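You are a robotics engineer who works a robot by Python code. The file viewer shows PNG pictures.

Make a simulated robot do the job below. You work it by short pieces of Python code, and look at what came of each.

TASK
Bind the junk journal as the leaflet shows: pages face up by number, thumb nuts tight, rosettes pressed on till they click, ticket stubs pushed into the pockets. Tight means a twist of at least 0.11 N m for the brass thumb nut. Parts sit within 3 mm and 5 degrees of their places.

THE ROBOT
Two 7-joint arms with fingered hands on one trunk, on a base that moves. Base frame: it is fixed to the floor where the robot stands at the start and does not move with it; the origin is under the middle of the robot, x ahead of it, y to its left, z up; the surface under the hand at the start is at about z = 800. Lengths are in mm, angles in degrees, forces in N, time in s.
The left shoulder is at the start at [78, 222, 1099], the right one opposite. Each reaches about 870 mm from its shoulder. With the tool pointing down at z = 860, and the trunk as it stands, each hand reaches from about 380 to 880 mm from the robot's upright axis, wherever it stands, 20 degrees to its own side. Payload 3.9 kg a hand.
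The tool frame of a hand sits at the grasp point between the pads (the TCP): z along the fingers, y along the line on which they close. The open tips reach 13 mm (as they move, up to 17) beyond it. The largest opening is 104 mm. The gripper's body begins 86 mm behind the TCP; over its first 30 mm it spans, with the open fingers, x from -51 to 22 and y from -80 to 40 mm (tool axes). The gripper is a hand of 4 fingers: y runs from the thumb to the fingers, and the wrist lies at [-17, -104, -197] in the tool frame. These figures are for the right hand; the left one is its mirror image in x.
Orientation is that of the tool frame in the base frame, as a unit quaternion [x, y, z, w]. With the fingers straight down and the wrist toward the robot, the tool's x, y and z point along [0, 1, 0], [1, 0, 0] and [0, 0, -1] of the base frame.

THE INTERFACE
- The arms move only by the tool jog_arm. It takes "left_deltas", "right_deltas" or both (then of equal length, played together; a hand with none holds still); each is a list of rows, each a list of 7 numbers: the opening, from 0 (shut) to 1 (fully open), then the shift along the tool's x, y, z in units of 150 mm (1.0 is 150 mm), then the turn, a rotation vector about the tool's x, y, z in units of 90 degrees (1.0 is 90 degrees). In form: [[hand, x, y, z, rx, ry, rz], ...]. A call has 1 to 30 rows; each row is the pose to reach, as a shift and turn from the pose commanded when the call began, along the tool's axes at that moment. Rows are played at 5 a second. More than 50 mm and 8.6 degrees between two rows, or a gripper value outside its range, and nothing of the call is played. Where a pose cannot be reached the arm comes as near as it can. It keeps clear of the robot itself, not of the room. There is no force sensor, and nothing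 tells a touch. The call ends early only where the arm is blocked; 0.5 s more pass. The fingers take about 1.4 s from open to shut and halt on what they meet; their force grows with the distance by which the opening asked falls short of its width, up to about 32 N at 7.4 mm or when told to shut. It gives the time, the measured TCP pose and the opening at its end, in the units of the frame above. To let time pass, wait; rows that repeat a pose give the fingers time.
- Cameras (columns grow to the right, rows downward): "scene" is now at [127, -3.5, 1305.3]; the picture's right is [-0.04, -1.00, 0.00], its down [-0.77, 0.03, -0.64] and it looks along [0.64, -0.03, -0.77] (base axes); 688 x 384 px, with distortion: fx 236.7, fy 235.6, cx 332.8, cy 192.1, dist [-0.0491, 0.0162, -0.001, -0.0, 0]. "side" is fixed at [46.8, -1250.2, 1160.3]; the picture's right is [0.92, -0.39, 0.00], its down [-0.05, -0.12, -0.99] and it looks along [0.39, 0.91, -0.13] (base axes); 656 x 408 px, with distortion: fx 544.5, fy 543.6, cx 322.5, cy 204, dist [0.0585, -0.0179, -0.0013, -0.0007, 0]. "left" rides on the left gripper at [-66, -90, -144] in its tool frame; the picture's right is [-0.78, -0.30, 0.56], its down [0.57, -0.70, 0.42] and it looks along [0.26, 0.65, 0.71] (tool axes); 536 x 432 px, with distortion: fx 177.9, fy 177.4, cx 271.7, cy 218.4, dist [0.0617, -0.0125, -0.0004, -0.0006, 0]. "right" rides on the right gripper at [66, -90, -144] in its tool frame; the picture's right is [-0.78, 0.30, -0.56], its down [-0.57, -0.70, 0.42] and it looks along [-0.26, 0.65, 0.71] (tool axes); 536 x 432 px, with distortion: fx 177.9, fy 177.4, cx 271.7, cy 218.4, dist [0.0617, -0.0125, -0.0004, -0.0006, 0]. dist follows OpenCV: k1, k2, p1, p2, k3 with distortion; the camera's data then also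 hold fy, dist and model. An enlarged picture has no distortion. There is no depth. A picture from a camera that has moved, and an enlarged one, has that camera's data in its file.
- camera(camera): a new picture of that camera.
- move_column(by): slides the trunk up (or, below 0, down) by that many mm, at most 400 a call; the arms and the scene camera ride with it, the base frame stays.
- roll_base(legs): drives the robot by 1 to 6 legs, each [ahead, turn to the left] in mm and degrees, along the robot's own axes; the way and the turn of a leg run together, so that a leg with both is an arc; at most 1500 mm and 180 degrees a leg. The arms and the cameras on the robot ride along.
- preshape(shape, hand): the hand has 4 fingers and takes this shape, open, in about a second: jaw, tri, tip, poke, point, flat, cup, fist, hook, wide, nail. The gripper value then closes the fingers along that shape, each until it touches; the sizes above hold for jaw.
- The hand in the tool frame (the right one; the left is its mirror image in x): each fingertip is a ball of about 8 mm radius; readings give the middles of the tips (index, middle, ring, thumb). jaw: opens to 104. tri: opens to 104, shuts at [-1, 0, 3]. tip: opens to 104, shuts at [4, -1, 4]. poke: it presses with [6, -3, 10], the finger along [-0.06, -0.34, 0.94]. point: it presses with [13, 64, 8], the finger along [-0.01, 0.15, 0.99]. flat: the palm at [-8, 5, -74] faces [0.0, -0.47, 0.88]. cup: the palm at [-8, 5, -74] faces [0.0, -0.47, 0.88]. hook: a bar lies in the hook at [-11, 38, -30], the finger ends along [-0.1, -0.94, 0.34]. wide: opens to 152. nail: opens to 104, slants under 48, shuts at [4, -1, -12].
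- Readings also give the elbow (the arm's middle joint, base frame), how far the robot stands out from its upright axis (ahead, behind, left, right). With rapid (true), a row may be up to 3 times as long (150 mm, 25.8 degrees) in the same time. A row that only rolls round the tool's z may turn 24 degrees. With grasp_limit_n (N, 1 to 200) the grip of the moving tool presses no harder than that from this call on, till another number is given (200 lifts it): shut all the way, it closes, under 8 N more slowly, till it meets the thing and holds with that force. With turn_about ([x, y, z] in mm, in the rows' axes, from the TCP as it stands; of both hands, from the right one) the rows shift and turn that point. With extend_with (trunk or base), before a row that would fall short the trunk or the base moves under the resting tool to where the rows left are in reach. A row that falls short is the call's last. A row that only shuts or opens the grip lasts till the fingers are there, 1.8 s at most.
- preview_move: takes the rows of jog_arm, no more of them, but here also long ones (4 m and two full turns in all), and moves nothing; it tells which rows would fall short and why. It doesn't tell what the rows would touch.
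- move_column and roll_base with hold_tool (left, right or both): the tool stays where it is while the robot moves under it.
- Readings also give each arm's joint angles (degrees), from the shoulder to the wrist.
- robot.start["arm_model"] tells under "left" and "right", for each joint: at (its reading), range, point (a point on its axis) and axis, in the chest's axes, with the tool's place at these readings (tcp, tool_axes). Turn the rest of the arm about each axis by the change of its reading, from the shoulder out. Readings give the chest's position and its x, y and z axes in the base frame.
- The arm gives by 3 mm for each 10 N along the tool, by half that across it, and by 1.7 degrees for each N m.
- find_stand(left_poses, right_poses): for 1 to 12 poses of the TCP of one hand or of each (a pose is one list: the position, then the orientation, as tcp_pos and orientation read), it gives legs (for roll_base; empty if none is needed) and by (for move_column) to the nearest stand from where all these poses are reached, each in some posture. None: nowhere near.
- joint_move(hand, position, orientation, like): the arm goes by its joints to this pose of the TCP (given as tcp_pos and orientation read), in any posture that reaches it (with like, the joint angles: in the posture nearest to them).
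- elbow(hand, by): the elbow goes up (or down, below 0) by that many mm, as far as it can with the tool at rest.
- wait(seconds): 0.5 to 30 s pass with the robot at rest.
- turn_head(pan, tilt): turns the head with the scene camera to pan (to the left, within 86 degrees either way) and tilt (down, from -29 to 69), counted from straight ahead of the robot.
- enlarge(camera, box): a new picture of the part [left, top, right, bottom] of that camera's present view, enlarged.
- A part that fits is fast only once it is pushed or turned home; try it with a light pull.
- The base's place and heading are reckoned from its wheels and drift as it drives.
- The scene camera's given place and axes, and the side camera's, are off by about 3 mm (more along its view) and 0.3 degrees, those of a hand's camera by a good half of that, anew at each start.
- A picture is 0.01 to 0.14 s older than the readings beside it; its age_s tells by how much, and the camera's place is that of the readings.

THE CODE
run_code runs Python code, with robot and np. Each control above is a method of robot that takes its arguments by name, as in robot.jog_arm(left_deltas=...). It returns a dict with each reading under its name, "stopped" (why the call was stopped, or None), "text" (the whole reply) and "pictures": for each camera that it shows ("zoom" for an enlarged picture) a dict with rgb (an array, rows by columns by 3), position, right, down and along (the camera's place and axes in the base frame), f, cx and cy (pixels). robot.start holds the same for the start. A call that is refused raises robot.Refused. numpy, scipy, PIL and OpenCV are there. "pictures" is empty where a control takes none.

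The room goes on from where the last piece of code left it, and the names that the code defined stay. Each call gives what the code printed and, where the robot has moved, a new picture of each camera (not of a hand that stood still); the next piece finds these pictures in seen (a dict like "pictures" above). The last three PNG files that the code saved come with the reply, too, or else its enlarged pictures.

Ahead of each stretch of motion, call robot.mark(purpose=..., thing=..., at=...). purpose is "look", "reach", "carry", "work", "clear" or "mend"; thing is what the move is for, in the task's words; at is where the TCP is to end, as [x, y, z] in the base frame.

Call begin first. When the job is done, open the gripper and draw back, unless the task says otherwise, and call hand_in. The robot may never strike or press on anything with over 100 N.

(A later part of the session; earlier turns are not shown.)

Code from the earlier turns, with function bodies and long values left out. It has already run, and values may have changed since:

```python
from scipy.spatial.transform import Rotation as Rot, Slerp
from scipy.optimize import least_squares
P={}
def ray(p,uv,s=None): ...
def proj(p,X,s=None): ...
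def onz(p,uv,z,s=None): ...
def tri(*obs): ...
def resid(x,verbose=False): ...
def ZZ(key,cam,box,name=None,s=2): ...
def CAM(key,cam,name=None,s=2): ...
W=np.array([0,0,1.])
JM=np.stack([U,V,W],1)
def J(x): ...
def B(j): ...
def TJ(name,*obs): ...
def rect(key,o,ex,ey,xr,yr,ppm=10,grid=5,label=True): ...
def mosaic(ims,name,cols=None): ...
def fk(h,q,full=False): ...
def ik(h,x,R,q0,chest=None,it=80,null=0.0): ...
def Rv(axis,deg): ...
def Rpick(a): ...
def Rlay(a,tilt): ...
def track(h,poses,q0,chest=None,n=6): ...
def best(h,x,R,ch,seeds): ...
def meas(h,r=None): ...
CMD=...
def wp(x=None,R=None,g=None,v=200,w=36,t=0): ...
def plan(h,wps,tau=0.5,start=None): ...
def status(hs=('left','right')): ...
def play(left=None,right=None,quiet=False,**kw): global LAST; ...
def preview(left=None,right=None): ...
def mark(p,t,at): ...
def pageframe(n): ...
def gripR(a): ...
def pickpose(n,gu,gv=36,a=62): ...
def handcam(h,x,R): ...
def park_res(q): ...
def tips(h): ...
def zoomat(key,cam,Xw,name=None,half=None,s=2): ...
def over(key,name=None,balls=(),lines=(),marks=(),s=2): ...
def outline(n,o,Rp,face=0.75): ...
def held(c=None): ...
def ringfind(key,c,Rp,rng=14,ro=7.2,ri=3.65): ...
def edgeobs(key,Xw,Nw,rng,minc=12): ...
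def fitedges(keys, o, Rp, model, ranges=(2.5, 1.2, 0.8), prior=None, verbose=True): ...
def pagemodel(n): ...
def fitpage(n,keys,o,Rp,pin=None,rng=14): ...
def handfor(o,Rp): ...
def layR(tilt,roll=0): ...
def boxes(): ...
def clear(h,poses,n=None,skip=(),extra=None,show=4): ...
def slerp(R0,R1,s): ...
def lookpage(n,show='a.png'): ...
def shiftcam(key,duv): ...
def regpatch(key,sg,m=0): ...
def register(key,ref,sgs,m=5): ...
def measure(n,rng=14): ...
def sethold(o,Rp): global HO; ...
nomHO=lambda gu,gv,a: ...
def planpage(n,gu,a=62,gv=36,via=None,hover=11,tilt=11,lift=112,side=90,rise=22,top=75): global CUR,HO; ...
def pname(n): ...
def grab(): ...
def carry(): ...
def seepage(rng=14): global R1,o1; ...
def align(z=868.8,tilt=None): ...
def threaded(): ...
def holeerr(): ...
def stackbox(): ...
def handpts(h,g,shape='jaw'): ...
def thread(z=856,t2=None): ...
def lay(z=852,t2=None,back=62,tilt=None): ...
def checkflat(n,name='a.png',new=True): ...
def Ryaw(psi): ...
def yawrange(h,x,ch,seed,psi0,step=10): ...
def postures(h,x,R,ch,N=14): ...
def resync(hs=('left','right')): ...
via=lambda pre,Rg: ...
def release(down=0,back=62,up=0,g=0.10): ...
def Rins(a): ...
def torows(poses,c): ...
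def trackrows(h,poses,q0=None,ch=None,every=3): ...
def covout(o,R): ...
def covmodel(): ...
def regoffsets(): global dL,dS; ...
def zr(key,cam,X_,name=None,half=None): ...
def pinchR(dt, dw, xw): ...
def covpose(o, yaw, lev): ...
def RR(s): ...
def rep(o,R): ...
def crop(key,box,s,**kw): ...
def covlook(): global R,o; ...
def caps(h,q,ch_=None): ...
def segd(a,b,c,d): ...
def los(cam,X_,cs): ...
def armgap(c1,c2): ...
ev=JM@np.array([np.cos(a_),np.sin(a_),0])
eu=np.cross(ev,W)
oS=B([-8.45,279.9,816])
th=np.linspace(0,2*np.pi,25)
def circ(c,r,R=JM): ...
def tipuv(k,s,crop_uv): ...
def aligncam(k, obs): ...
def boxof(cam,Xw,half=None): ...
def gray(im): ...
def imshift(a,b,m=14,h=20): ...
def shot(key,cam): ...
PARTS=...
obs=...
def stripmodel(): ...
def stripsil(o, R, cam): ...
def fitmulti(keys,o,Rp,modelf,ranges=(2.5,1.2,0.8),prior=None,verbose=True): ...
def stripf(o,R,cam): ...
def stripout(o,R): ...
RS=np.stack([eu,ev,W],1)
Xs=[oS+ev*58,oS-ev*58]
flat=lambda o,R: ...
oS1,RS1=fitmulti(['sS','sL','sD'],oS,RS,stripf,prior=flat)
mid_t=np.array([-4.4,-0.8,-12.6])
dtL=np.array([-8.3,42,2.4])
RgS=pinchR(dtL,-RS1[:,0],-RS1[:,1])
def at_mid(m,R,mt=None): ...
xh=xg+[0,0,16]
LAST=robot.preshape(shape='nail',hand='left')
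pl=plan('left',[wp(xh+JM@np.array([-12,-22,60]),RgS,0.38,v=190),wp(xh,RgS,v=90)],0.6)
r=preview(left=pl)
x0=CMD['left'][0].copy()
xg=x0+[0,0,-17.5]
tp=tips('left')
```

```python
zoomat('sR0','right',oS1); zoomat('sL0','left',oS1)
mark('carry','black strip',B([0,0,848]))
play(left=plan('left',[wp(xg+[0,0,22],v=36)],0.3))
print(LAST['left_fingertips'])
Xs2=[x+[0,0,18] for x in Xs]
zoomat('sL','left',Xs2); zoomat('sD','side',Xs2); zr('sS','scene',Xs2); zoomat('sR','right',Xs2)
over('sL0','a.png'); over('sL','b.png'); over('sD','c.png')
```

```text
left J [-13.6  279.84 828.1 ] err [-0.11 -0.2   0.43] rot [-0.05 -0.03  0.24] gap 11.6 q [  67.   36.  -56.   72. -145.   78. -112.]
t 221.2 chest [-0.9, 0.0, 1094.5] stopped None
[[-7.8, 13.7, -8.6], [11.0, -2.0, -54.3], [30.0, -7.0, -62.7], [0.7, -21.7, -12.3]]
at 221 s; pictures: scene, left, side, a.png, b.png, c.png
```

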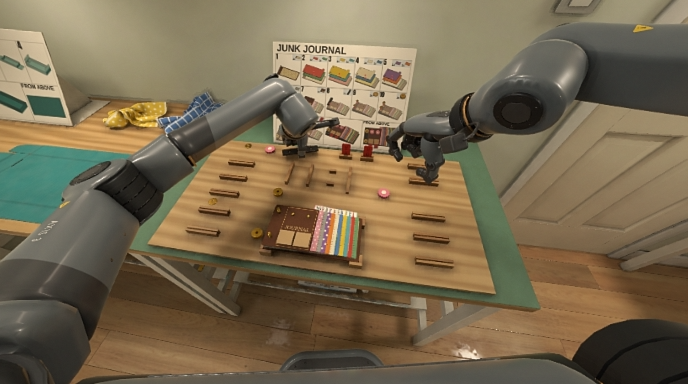

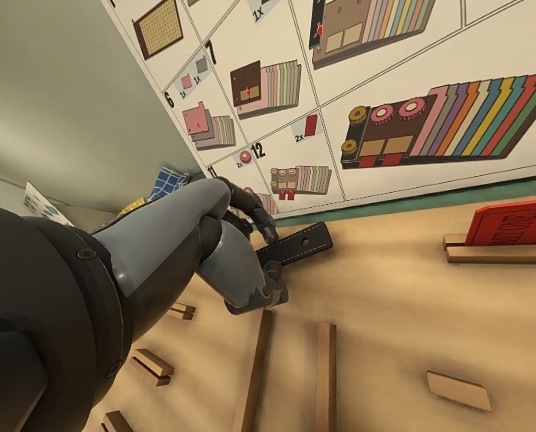

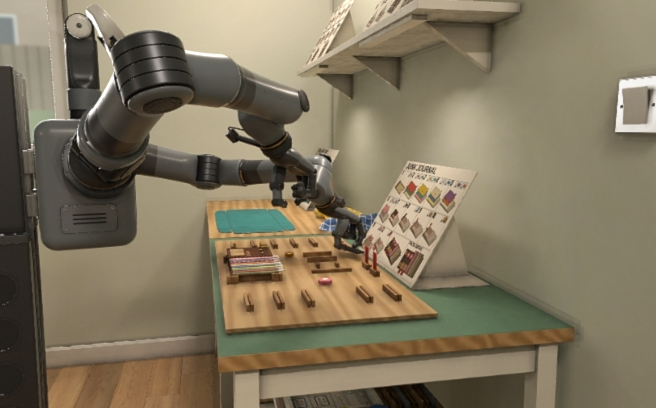

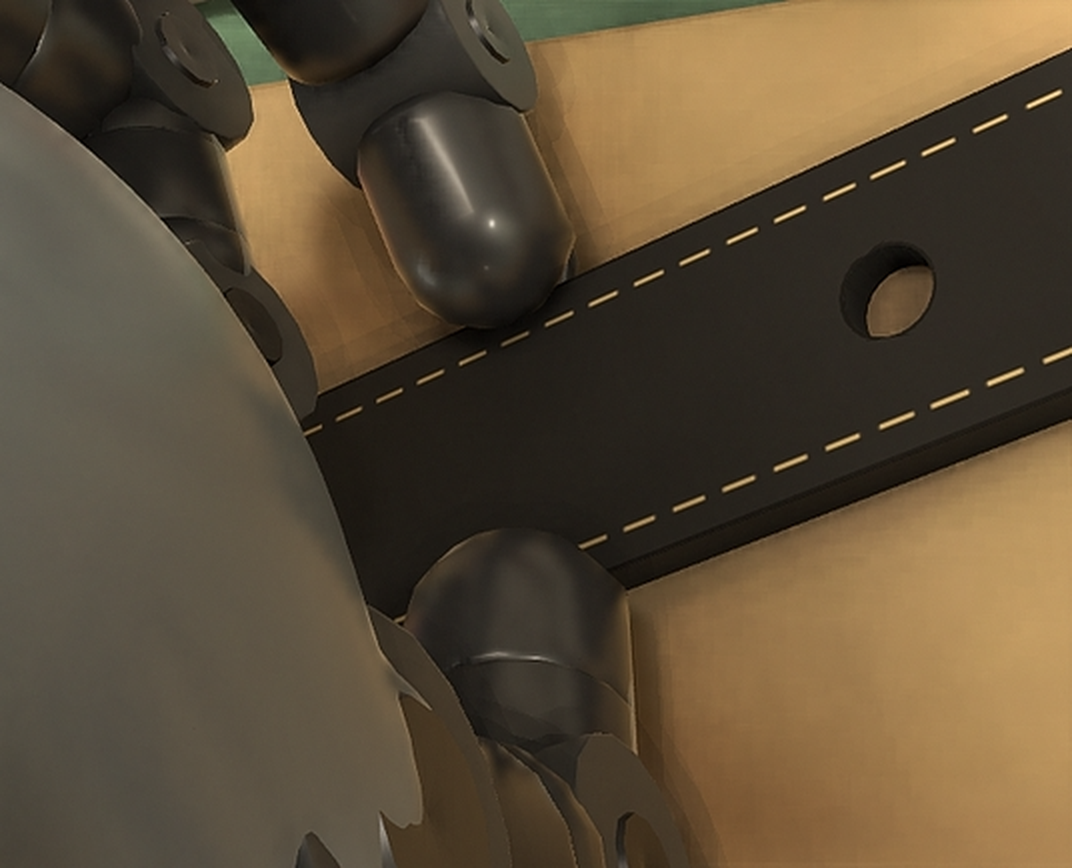

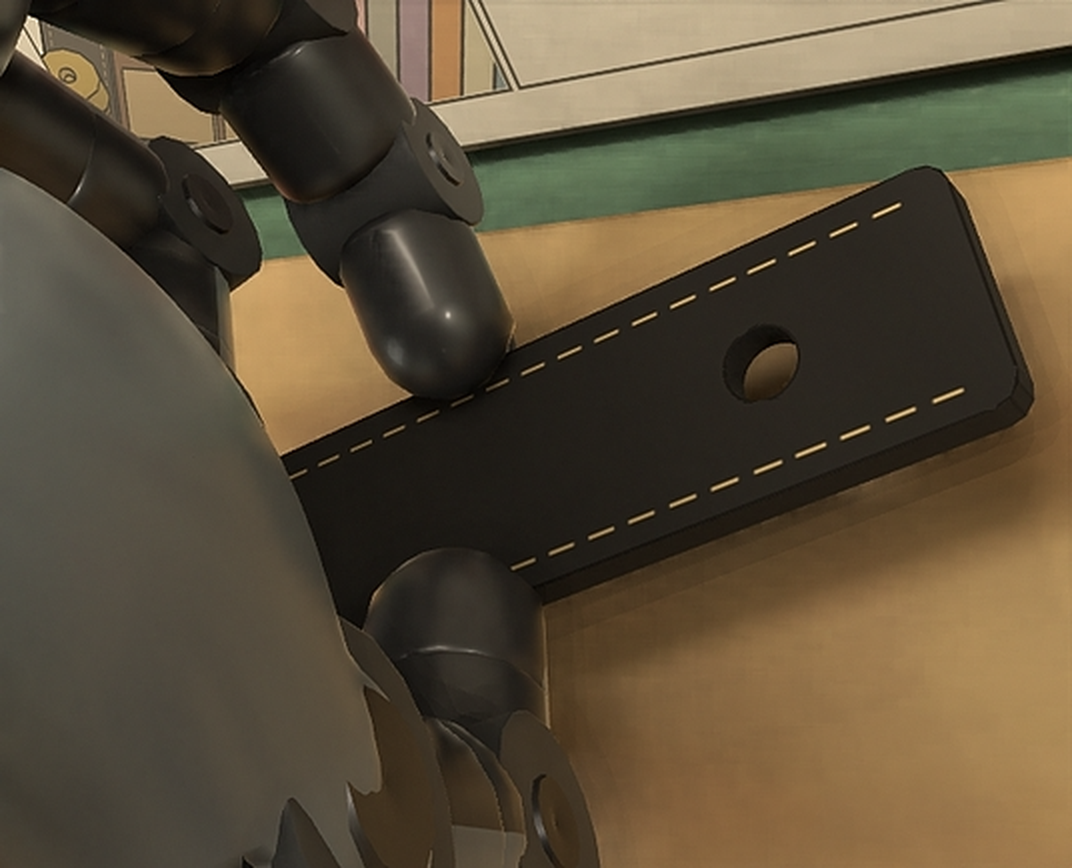

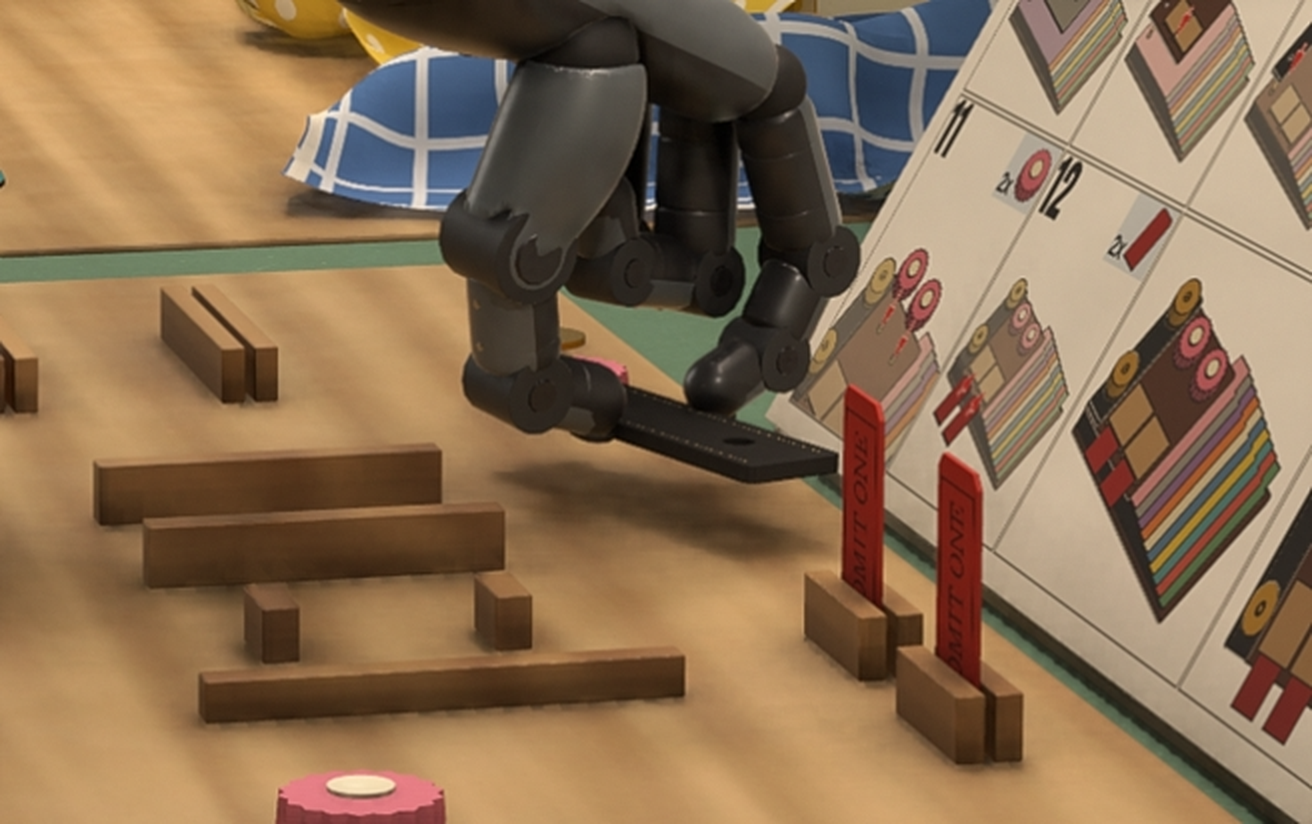

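```python
HOS={}
def sethold2(h,o,Rp): c=CMD[h]; HOS[h]=(c[1].T@(o-c[0]),c[1].T@Rp)
def held2(h,c=None): c=c or CMD[h]; return c[0]+c[1]@HOS[h][0], c[1]@HOS[h][1]
def handfor2(h,o,Rp): R=Rp@HOS[h][1].T; return o-R@HOS[h][0],R
o1,R1=fitmulti(['sS','sD','sL'],oS1+[0,0,18],RS1,stripf,ranges=(2.5,1.5,1.0,0.8)); rep(o1,R1)
mosaic([over(k,None,lines=stripout(o1,R1),s=1) for k in ('sS','sL','sD','sR')],'a.png',2)
sethold2('left',o1,R1)
xH,RH=handfor2('left',B([0,0,876]),JM); print(J(xH),np.degrees(np.arctan2(RH[1,1],RH[0,1])))
x0,R0=CMD['left'][:2]
pl=plan('left',[wp(x0+JM@np.array([0,-25,50]),slerp(R0,RH,0.1),v=120),wp(xH+JM@np.array([0,10,18]),slerp(R0,RH,0.95),v=160,w=38),wp(xH,RH,v=40)],0.6)
r=preview(left=pl)
```

```text
fit [('sS', 71, 0.07), ('sD', 48, 0.07), ('sL', 29, 0.26)]
o [ -9.08 279.6  833.95] rot [ -0.52  -0.35 -69.96] holeN [-40.08 268.29 834.07] holeF [ 21.92 290.91 833.82]
[ -1.99  -3.97 869.72] 90.5162392325723
16 rows: every row is in reach
left fingertips at the last pose, as now bent (base frame): [[423.0, 132.0, 880.0], [403.0, 113.0, 923.0], [384.0, 108.0, 931.0], [414.0, 98.0, 880.0]]
at 221 s; pictures: scene, side, a.png
```

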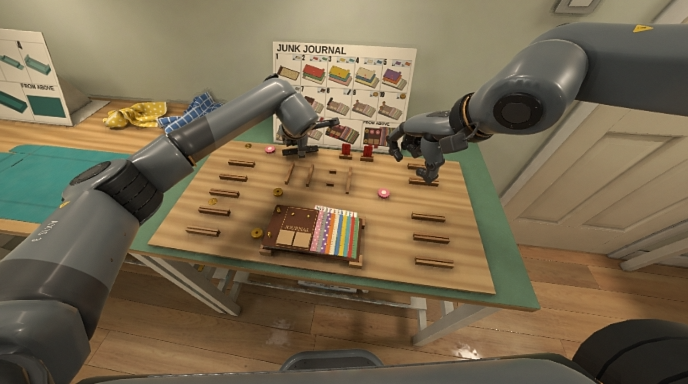

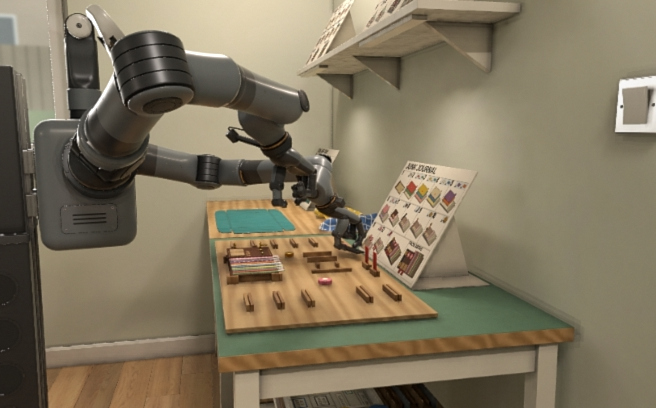

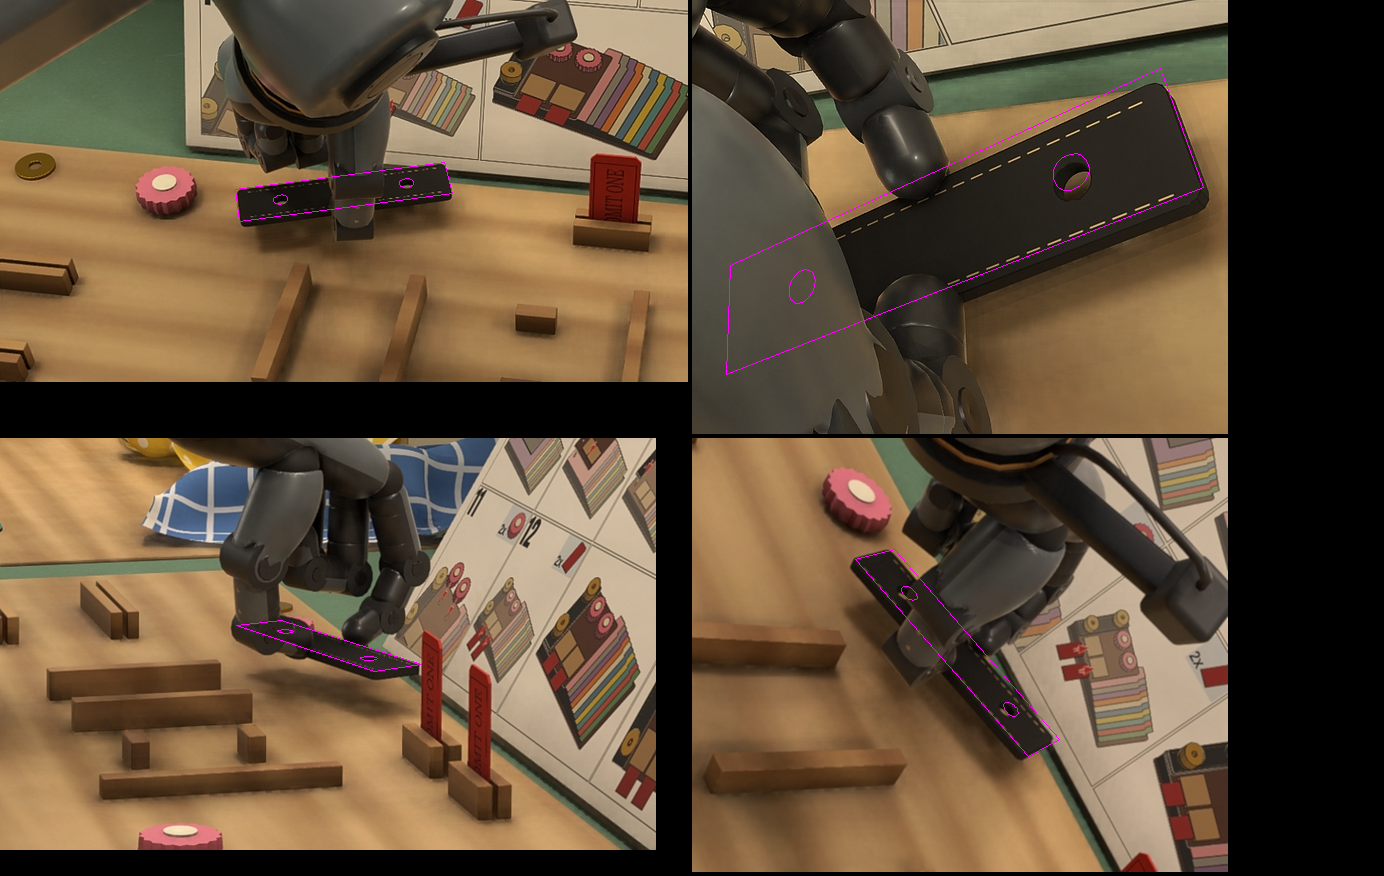

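```python
play(left=pl); print(LAST['left_fingertips'])
def looks():
    for k,cam in (('tS','scene'),('tR','right'),('tD','side')): shot(k,cam)
looks(); o,R=held2('left')
zoomat('tL','left',[o+R[:,1]*58,o])
over('tS','a.png',lines=stripout(o,R)); over('tR','b.png',lines=stripout(o,R)); over('tD','c.png',lines=stripout(o,R))
```

```text
left J [ -2.62  -4.03 870.3 ] err [-0.63 -0.06  0.58] rot [ 0.1   0.28 -0.05] gap 11.5 q [ 98.  47. -96. 107. -89. 109. -13.]
t 224.9 chest [0.9, -0.3, 1097.1] stopped None
[[-7.8, 13.7, -8.6], [10.7, -2.5, -57.0], [29.9, -4.7, -63.6], [0.7, -21.7, -12.3]]
  scene shift [-0.57  0.05] 241 [0.09 0.11] moved [ 0.2 -0.1  1. ]
  right shift [-0.74 -1.24] 65 [0.12 0.05] moved [0.8 0.6 0.4]
  side shift [0.01 0.  ] 312 [0.06 0.02] moved [0. 0. 0.]
at 225 s; pictures: scene, left, side, a.png, b.png, c.png
```

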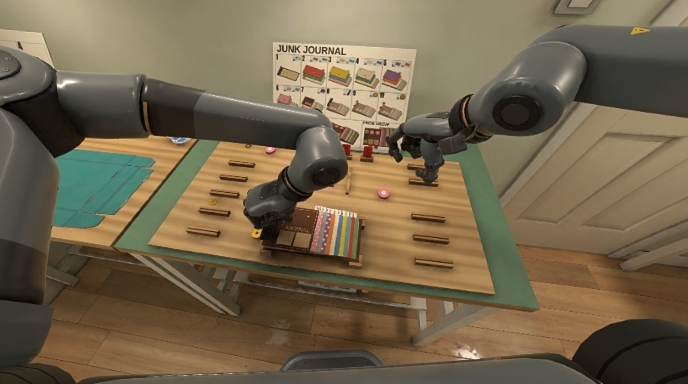

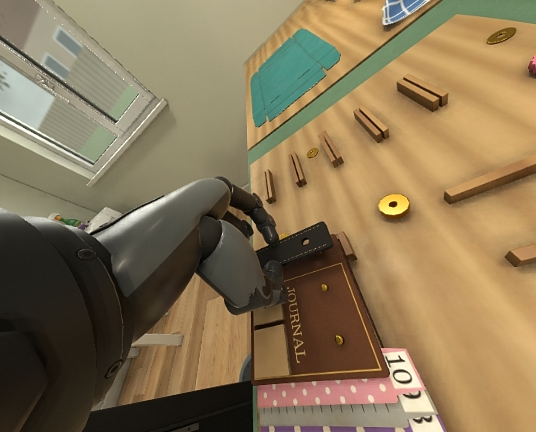

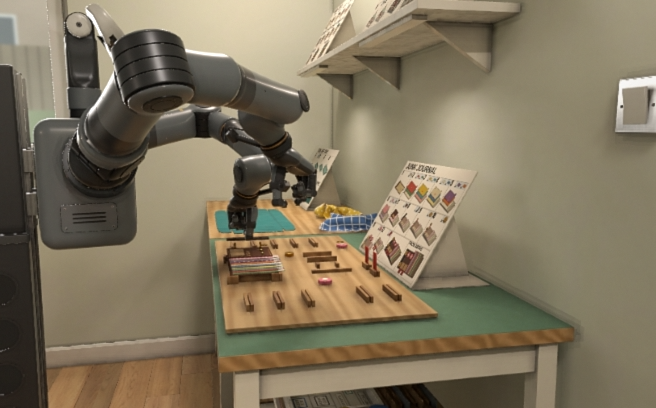

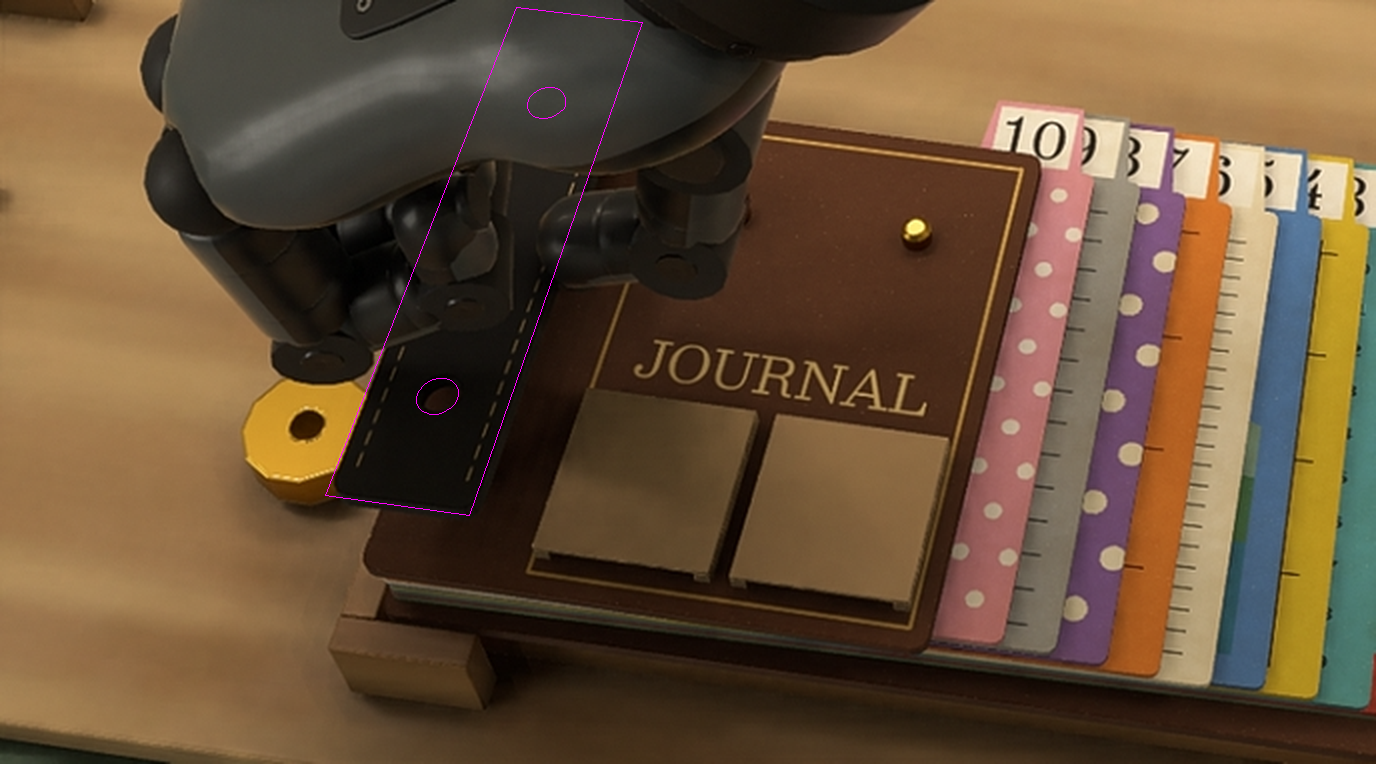

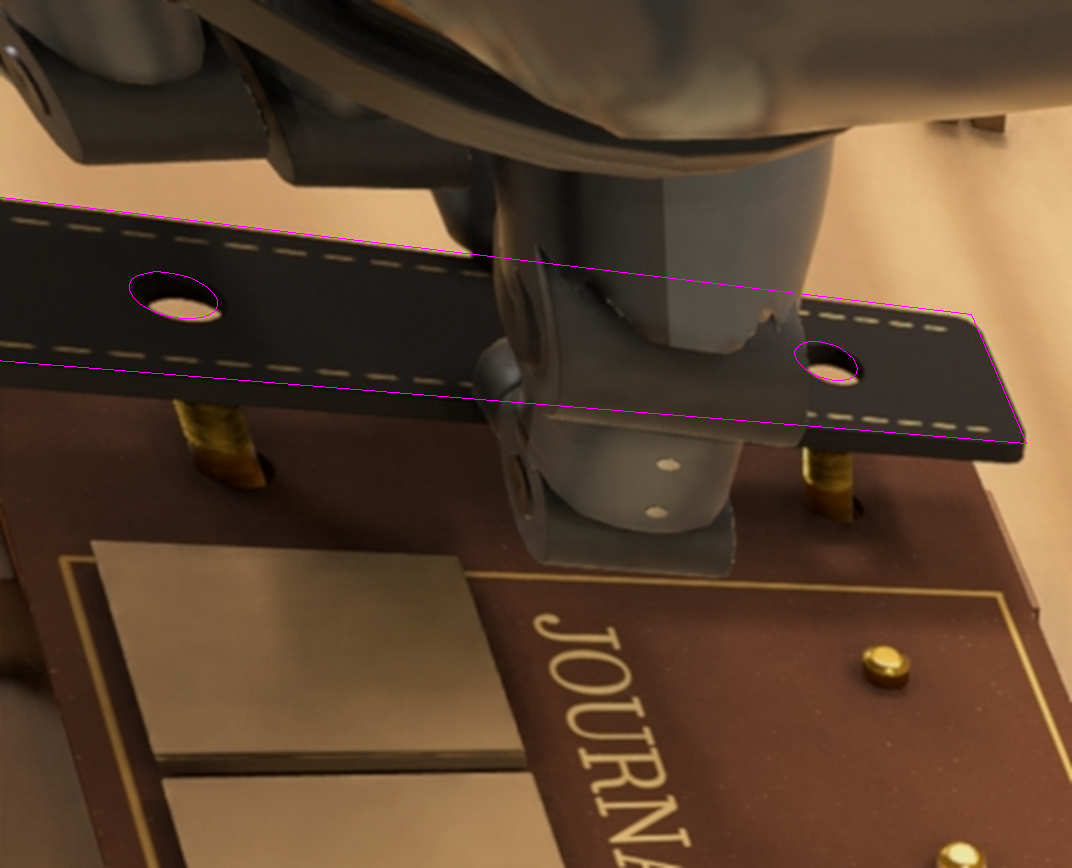

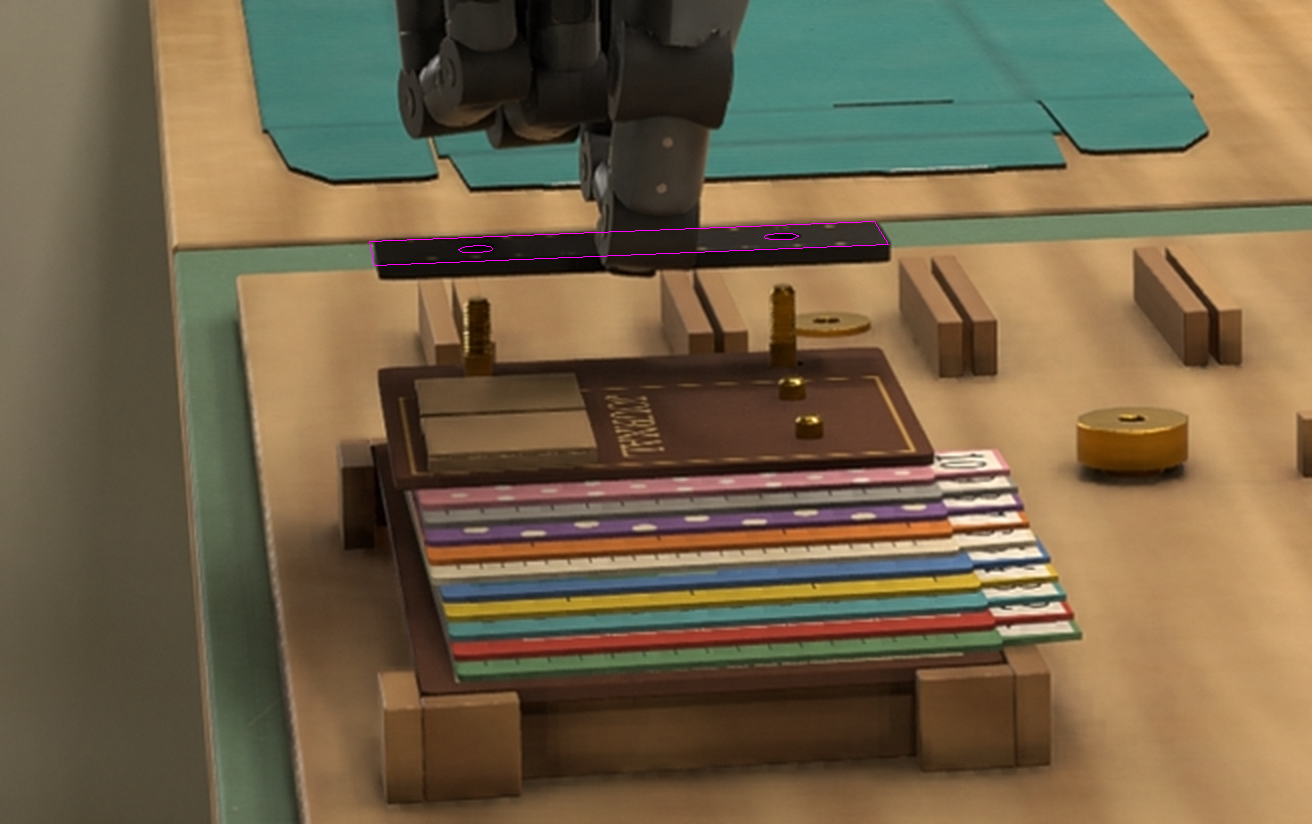

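```python
o1,R1=fitmulti(['tS','tD','tR'],o,R,stripf,ranges=(1.5,1.0,0.8)); rep(o1,R1)
if np.linalg.norm(o1-o)<1.8 and np.degrees(Rot.from_matrix(R1@R.T).magnitude())<2.5:
    sethold2('left',o1,R1)
    xa,Ra=handfor2('left',B([0,0,871]),JM); xb,Rb=handfor2('left',B([0,0,861]),JM)
    play(left=plan('left',[wp(xa,Ra,v=14),wp(xb,Rb,v=12)],0.3))
    looks(); o,R=held2('left')
    o1,R1=fitmulti(['tS','tD','tR'],o,R,stripf,ranges=(1.5,1.0,0.8)); rep(o1,R1)
    over('tR','b.png',lines=stripout(o,R)); over('tD','c.png',lines=stripout(o,R))
```

```text
fit [('tS', 33, 0.09), ('tD', 63, 0.07), ('tR', 68, 0.12)]
o [  0.69   0.54 876.45] rot [-0.28 -0.26 -0.23] holeN [  0.56 -32.45 876.61] holeF [  0.82  33.54 876.29]
left J [ -2.72  -4.56 854.6 ] err [-0.03 -0.06  0.34] rot [ 0.2  -0.14 -0.18] gap 11.6 q [ 106.   44. -107.  107.  -85.  100.  -12.]
t 226.8 chest [0.7, -0.4, 1096.6] stopped None
  scene shift [-0.06  0.47] 232 [0.08 0.07] moved [ 0.1 -0.2  0.5]
  right shift [-0.12 -1.32] 47 [0.17 0.06] moved [0.6 0.5 0.1]
  side shift [-0.03 -0.06] 293 [0.1  0.08] moved [0. 0. 0.]
 fit [('tS', 37, 0.09), ('tD', 37, 0.1), ('tR', 36, 0.28)]
o [  0.07   0.04 861.14] rot [-0.36  2.06  0.78] holeN [  0.52 -32.95 861.34] holeF [ -0.38  33.04 860.94]
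at 227 s; pictures: scene, left, side, b.png, c.png
```

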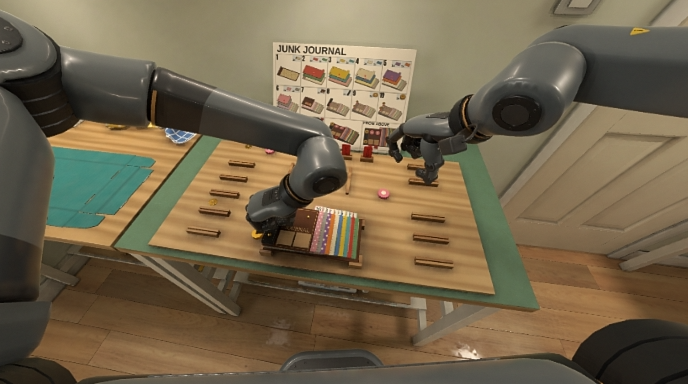

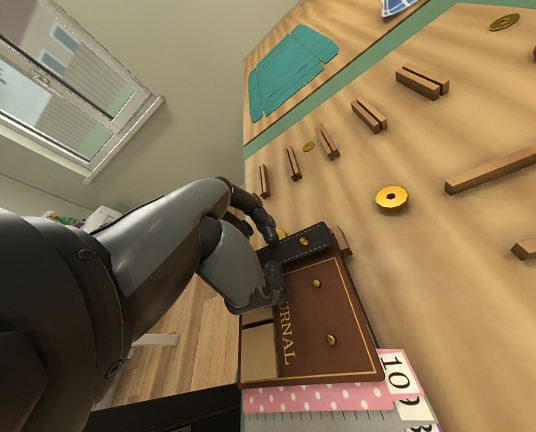

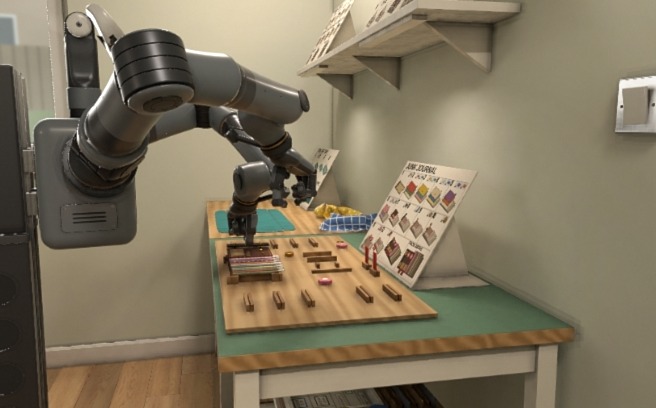

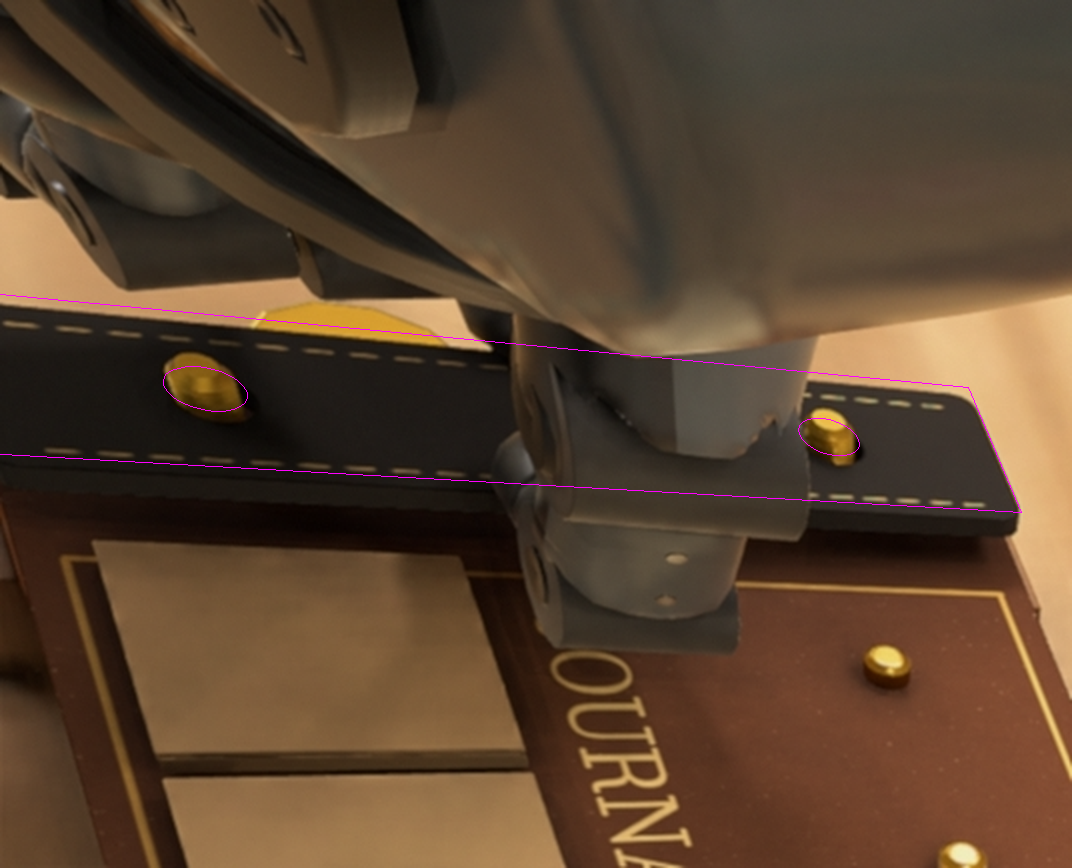

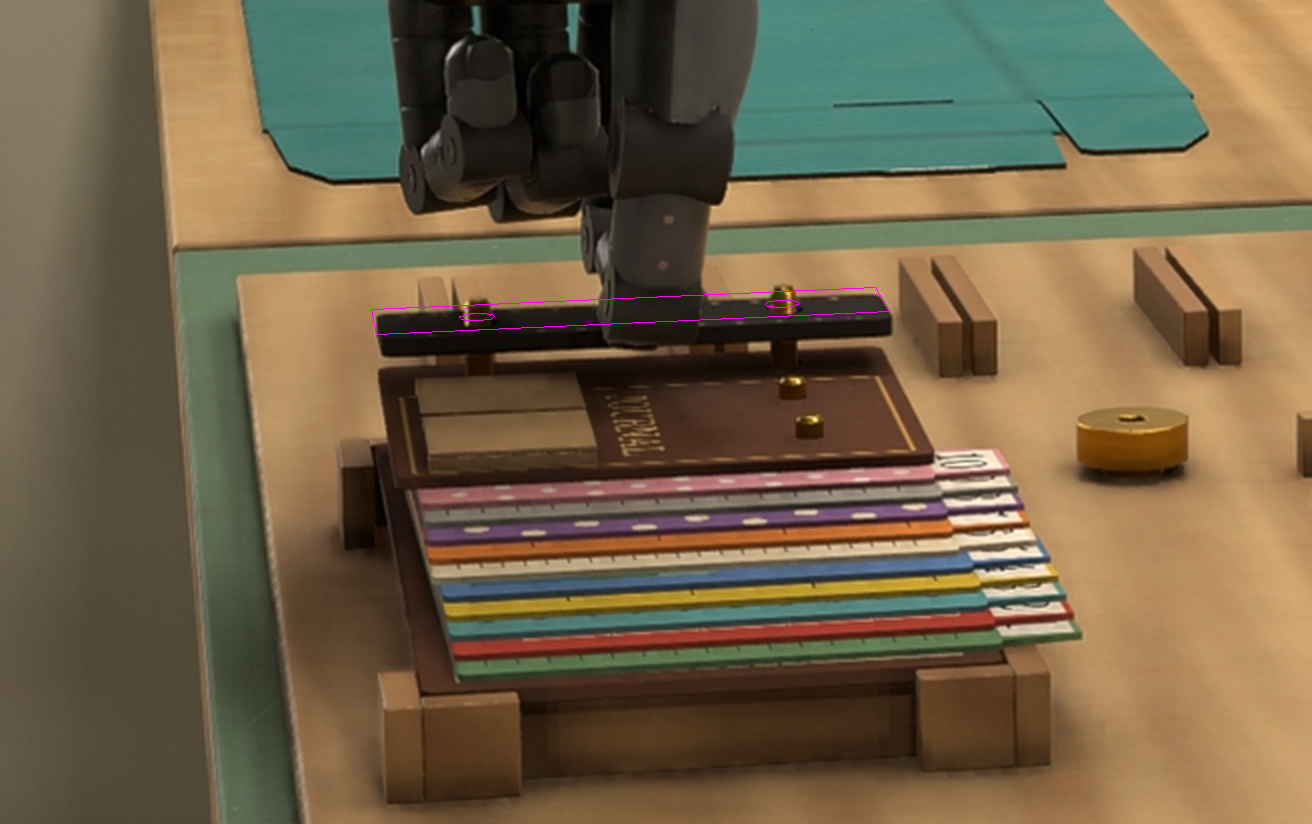

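```python
xg0=xg+[0,0,2.5]
for nm,uv in (('ring mid',(741,278)),('ring dist',(650,298))):
    for xt in (21,39):
        o_,d=ray(P['sD0'],uv); n=RgS[:,0]; t=((xg0+n*xt-o_)@n)/(d@n); X_=o_+t*d; print(nm,xt,J(X_),(X_-xg0)@RgS)
x0,R0,_=CMD['left']; xb=x0+[0,0,-7.4]
mark('carry','black strip',xb)
play(left=plan('left',[wp(xb,v=14)],0.3),quiet=True)
mark('clear','black strip',xb+[0,0,35])
play(left=[(xb,R0,0.36)],quiet=True)
play(left=plan('left',[wp(xb+[0,0,38],v=80)],0.3))
looks()
o1,R1=fitmulti(['tS','tD','tR'],B([0,0,852]),JM,stripf,ranges=(1.5,1.0,0.8)); rep(o1,R1)
over('tR','b.png',lines=stripout(o1,R1)); over('tD','c.png')
mosaic([crop('sD0',(430,200,900,480),6,marks=[onz(P['sD0'],(760,398),811.7)])],'a.png')
```

```text
ring mid 21 [-59.22 314.75 833.9 ] [ 21.    54.81 -22.65]
ring mid 39 [-84.79 322.13 828.24] [ 39.    74.05 -15.89]
ring dist 21 [-42.9  287.94 833.72] [ 21.    23.46 -24.26]
ring dist 39 [-68.18 294.85 828.06] [ 39.    42.16 -17.52]
left J [ -1.94  -3.29 883.9 ] err [ 0.75  1.2  -0.96] rot [ 0.2  -0.14 -0.18] gap 38.0 q [ 109.   46. -106.  108.  -82.  102.  -14.]
t 231.0 chest [0.3, 0.1, 1096.8] stopped None
  scene shift [-0.34 -0.42] 256 [0.14 0.15] moved [ 0.1 -0.2 -0.1]
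  right shift [ 0.42 -0.84] 77 [0.11 0.15] moved [0.7 0.5 0. ]
  side shift [0.04 0.01] 322 [0.11 0.03] moved [0. 0. 0.]
 fit [('tS', 53, 0.12), ('tD', 58, 0.07), ('tR', 60, 0.13)]
o [  0.59   0.26 851.77] rot [ 0.08 -0.04 -0.  ] holeN [  0.59 -32.74 851.72] holeF [  0.6   33.26 851.82]
at 231 s; pictures: scene, left, side, b.png, c.png, a.png
```

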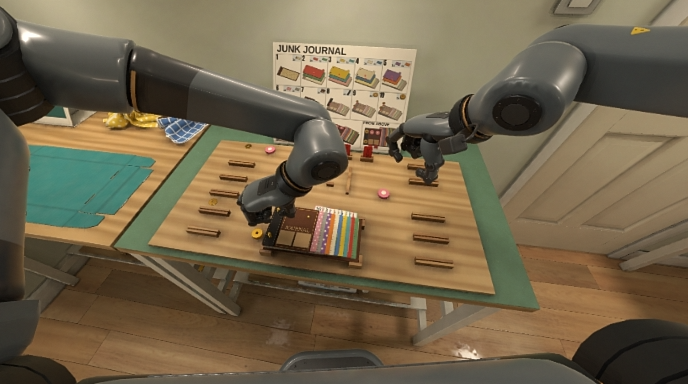

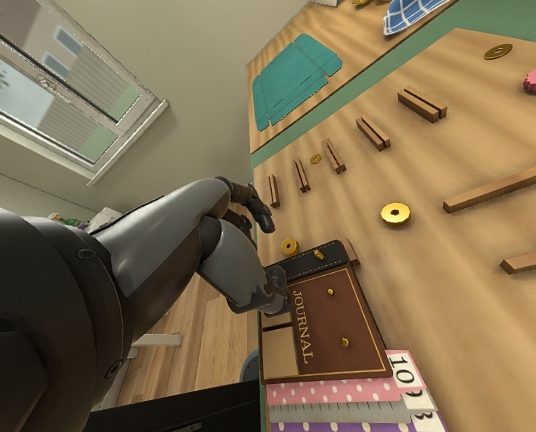

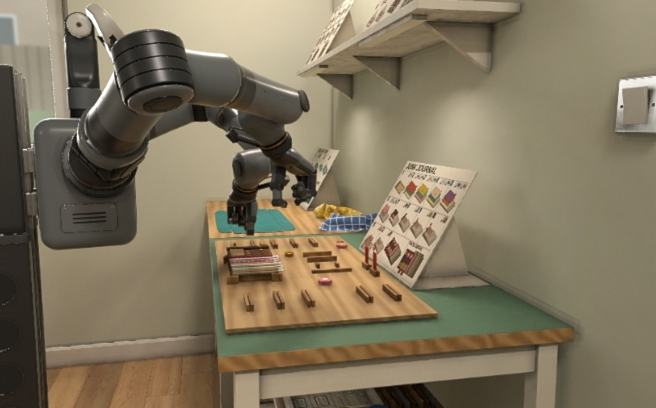

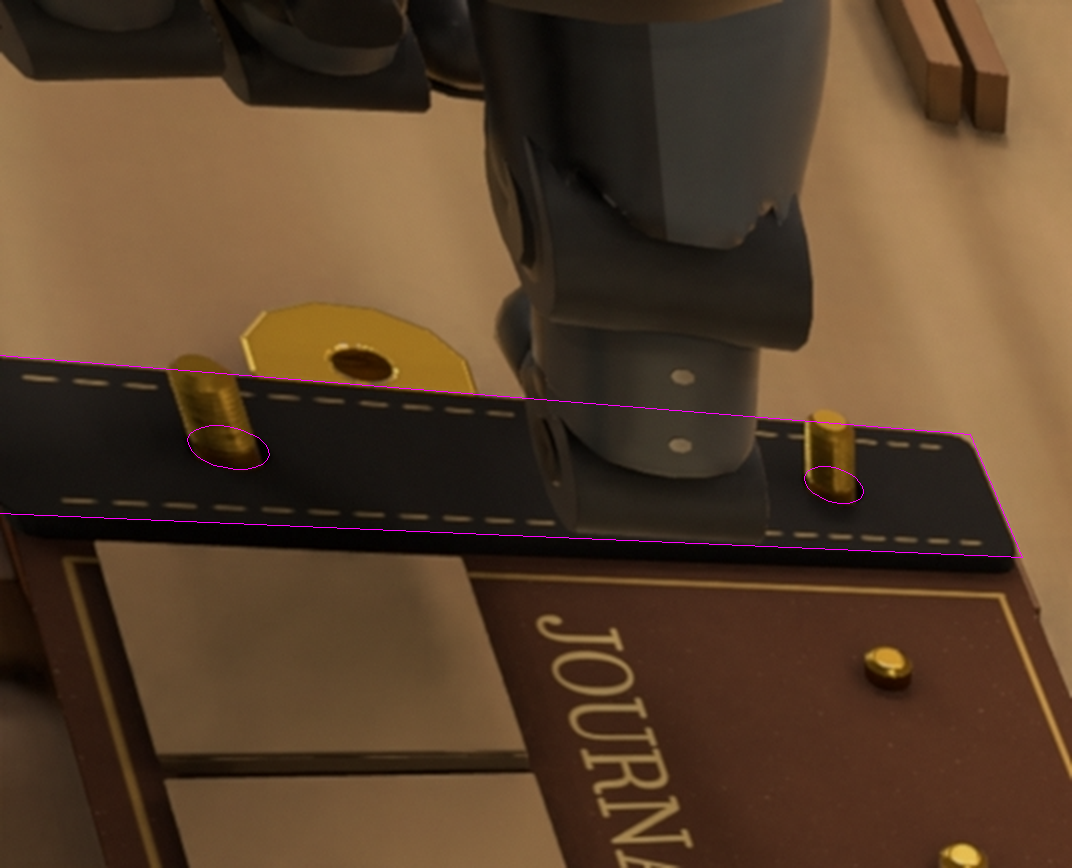

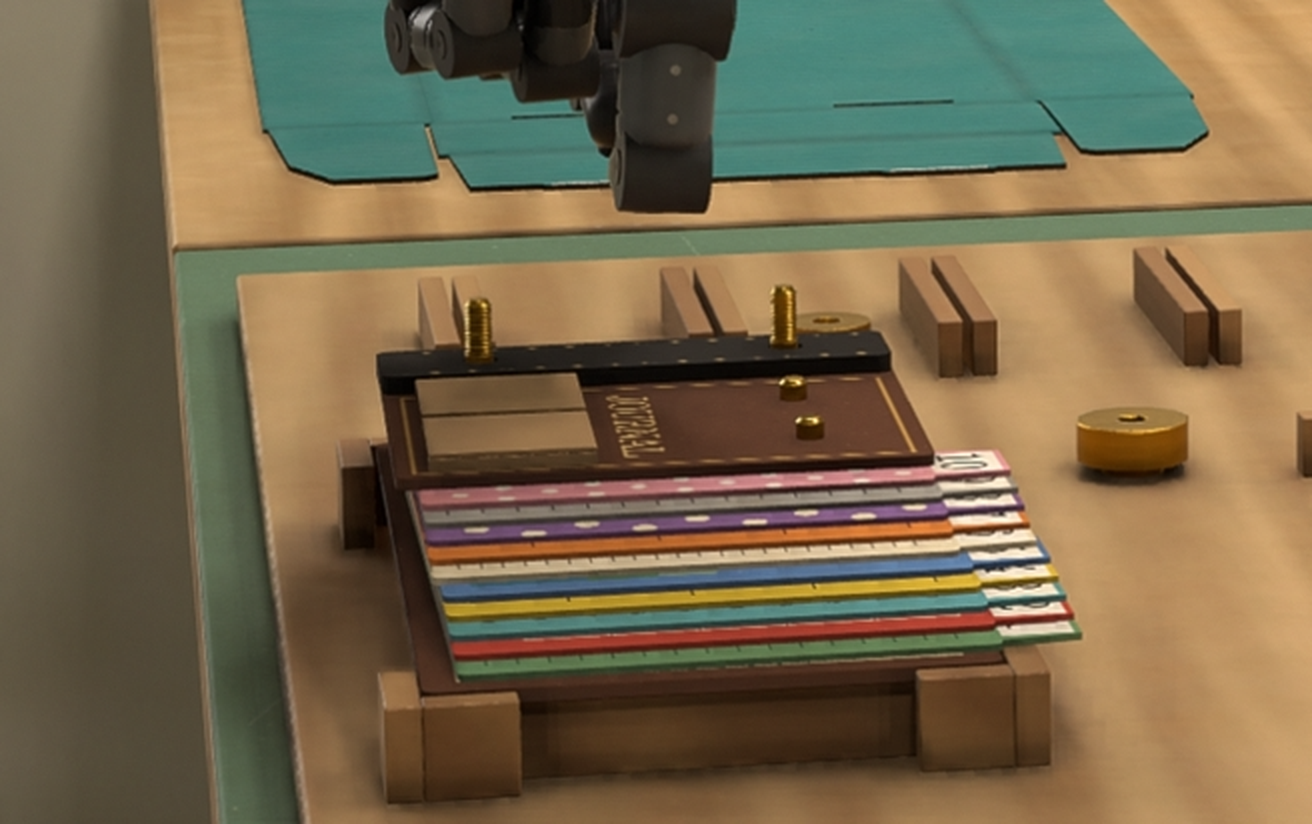

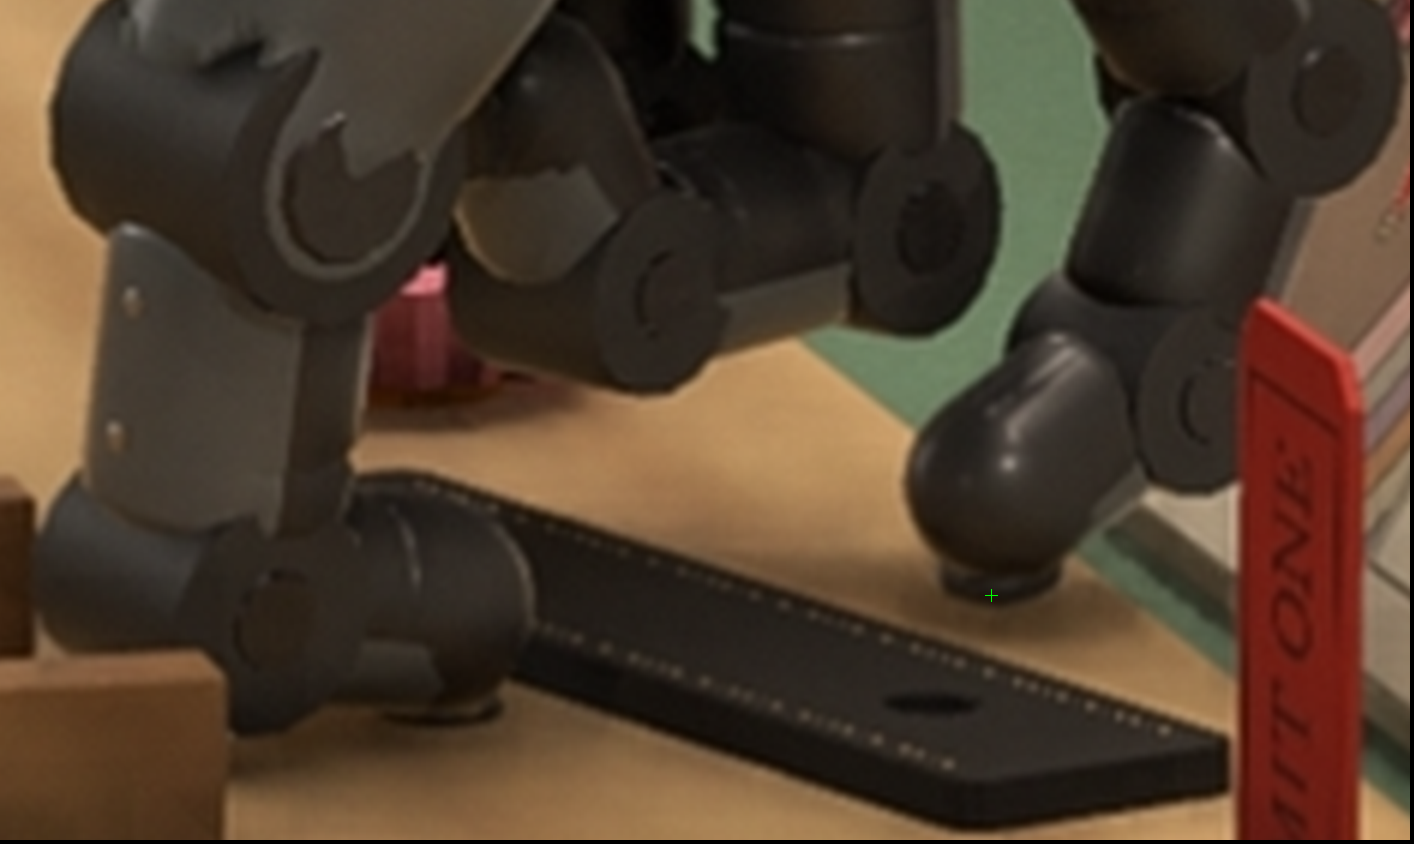

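```python
def Rnail(psi,tilt=1.0):
    R=Ryaw(psi); return Rv(R[:,0],-tilt*np.sign((Rv(R[:,0],1)@R[:,1])[2])*-1)@R     # the index side a little higher
Rw=Rnail(82); print(Rw[:,1])
w1=PARTS['w1']; plate1=811.4
xg=at_mid(np.r_[w1[:2],plate1+8],Rw); xh=xg+[0,0,14]
x0=CMD['left'][0]
pl=plan('left',[wp(np.r_[xh[:2],870]+JM@np.array([10,-3,0]),Rw,0.31,v=180),wp(xh,v=70)],0.5)
r=preview(left=pl)
if 'every row is in reach' in r['text']:
    mark('reach','washer',xg)
    play(left=pl); print(LAST['left_fingertips'])
    tp=tips('left'); print(J(tp[0]),J(tp[3]))
    Xw=[w1+JM@np.array(d) for d in ([-40,-30,0],[50,30,25])]
    zr('sS','scene',Xw); zoomat('sL','left',Xw); zoomat('sD','side',Xw)
    bl=[(tp[0],7),(tp[3],7)]; ls=[circ(w1,11),circ(w1,3.3)]
    over('sS','a.png',lines=ls,balls=bl); over('sL','b.png',lines=ls,balls=bl); over('sD','c.png',lines=ls,balls=bl)
```

```text
[0.14 0.99 0.02]
12 rows: every row is in reach
left fingertips at the last pose, as now bent (base frame): [[529.0, 327.0, 832.0], [504.0, 301.0, 867.0], [485.0, 300.0, 874.0], [513.0, 276.0, 833.0]]
left J [-202.65   61.04  820.5 ] err [-1.29  0.41 -0.32] rot [0.03 0.15 0.09] gap 33.2 q [ 101.   68. -116.  101. -104.   84.  -46.]
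t 233.7 chest [-0.2, -0.1, 1096.4] stopped None
[[-8.9, 23.3, -11.5], [10.6, -2.7, -46.8], [30.0, -6.8, -54.0], [-0.1, -25.9, -12.5]]
[-226.14   68.76  832.47] [-176.54   62.45  832.48]
at 234 s; pictures: scene, left, side, a.png, b.png, c.png
```

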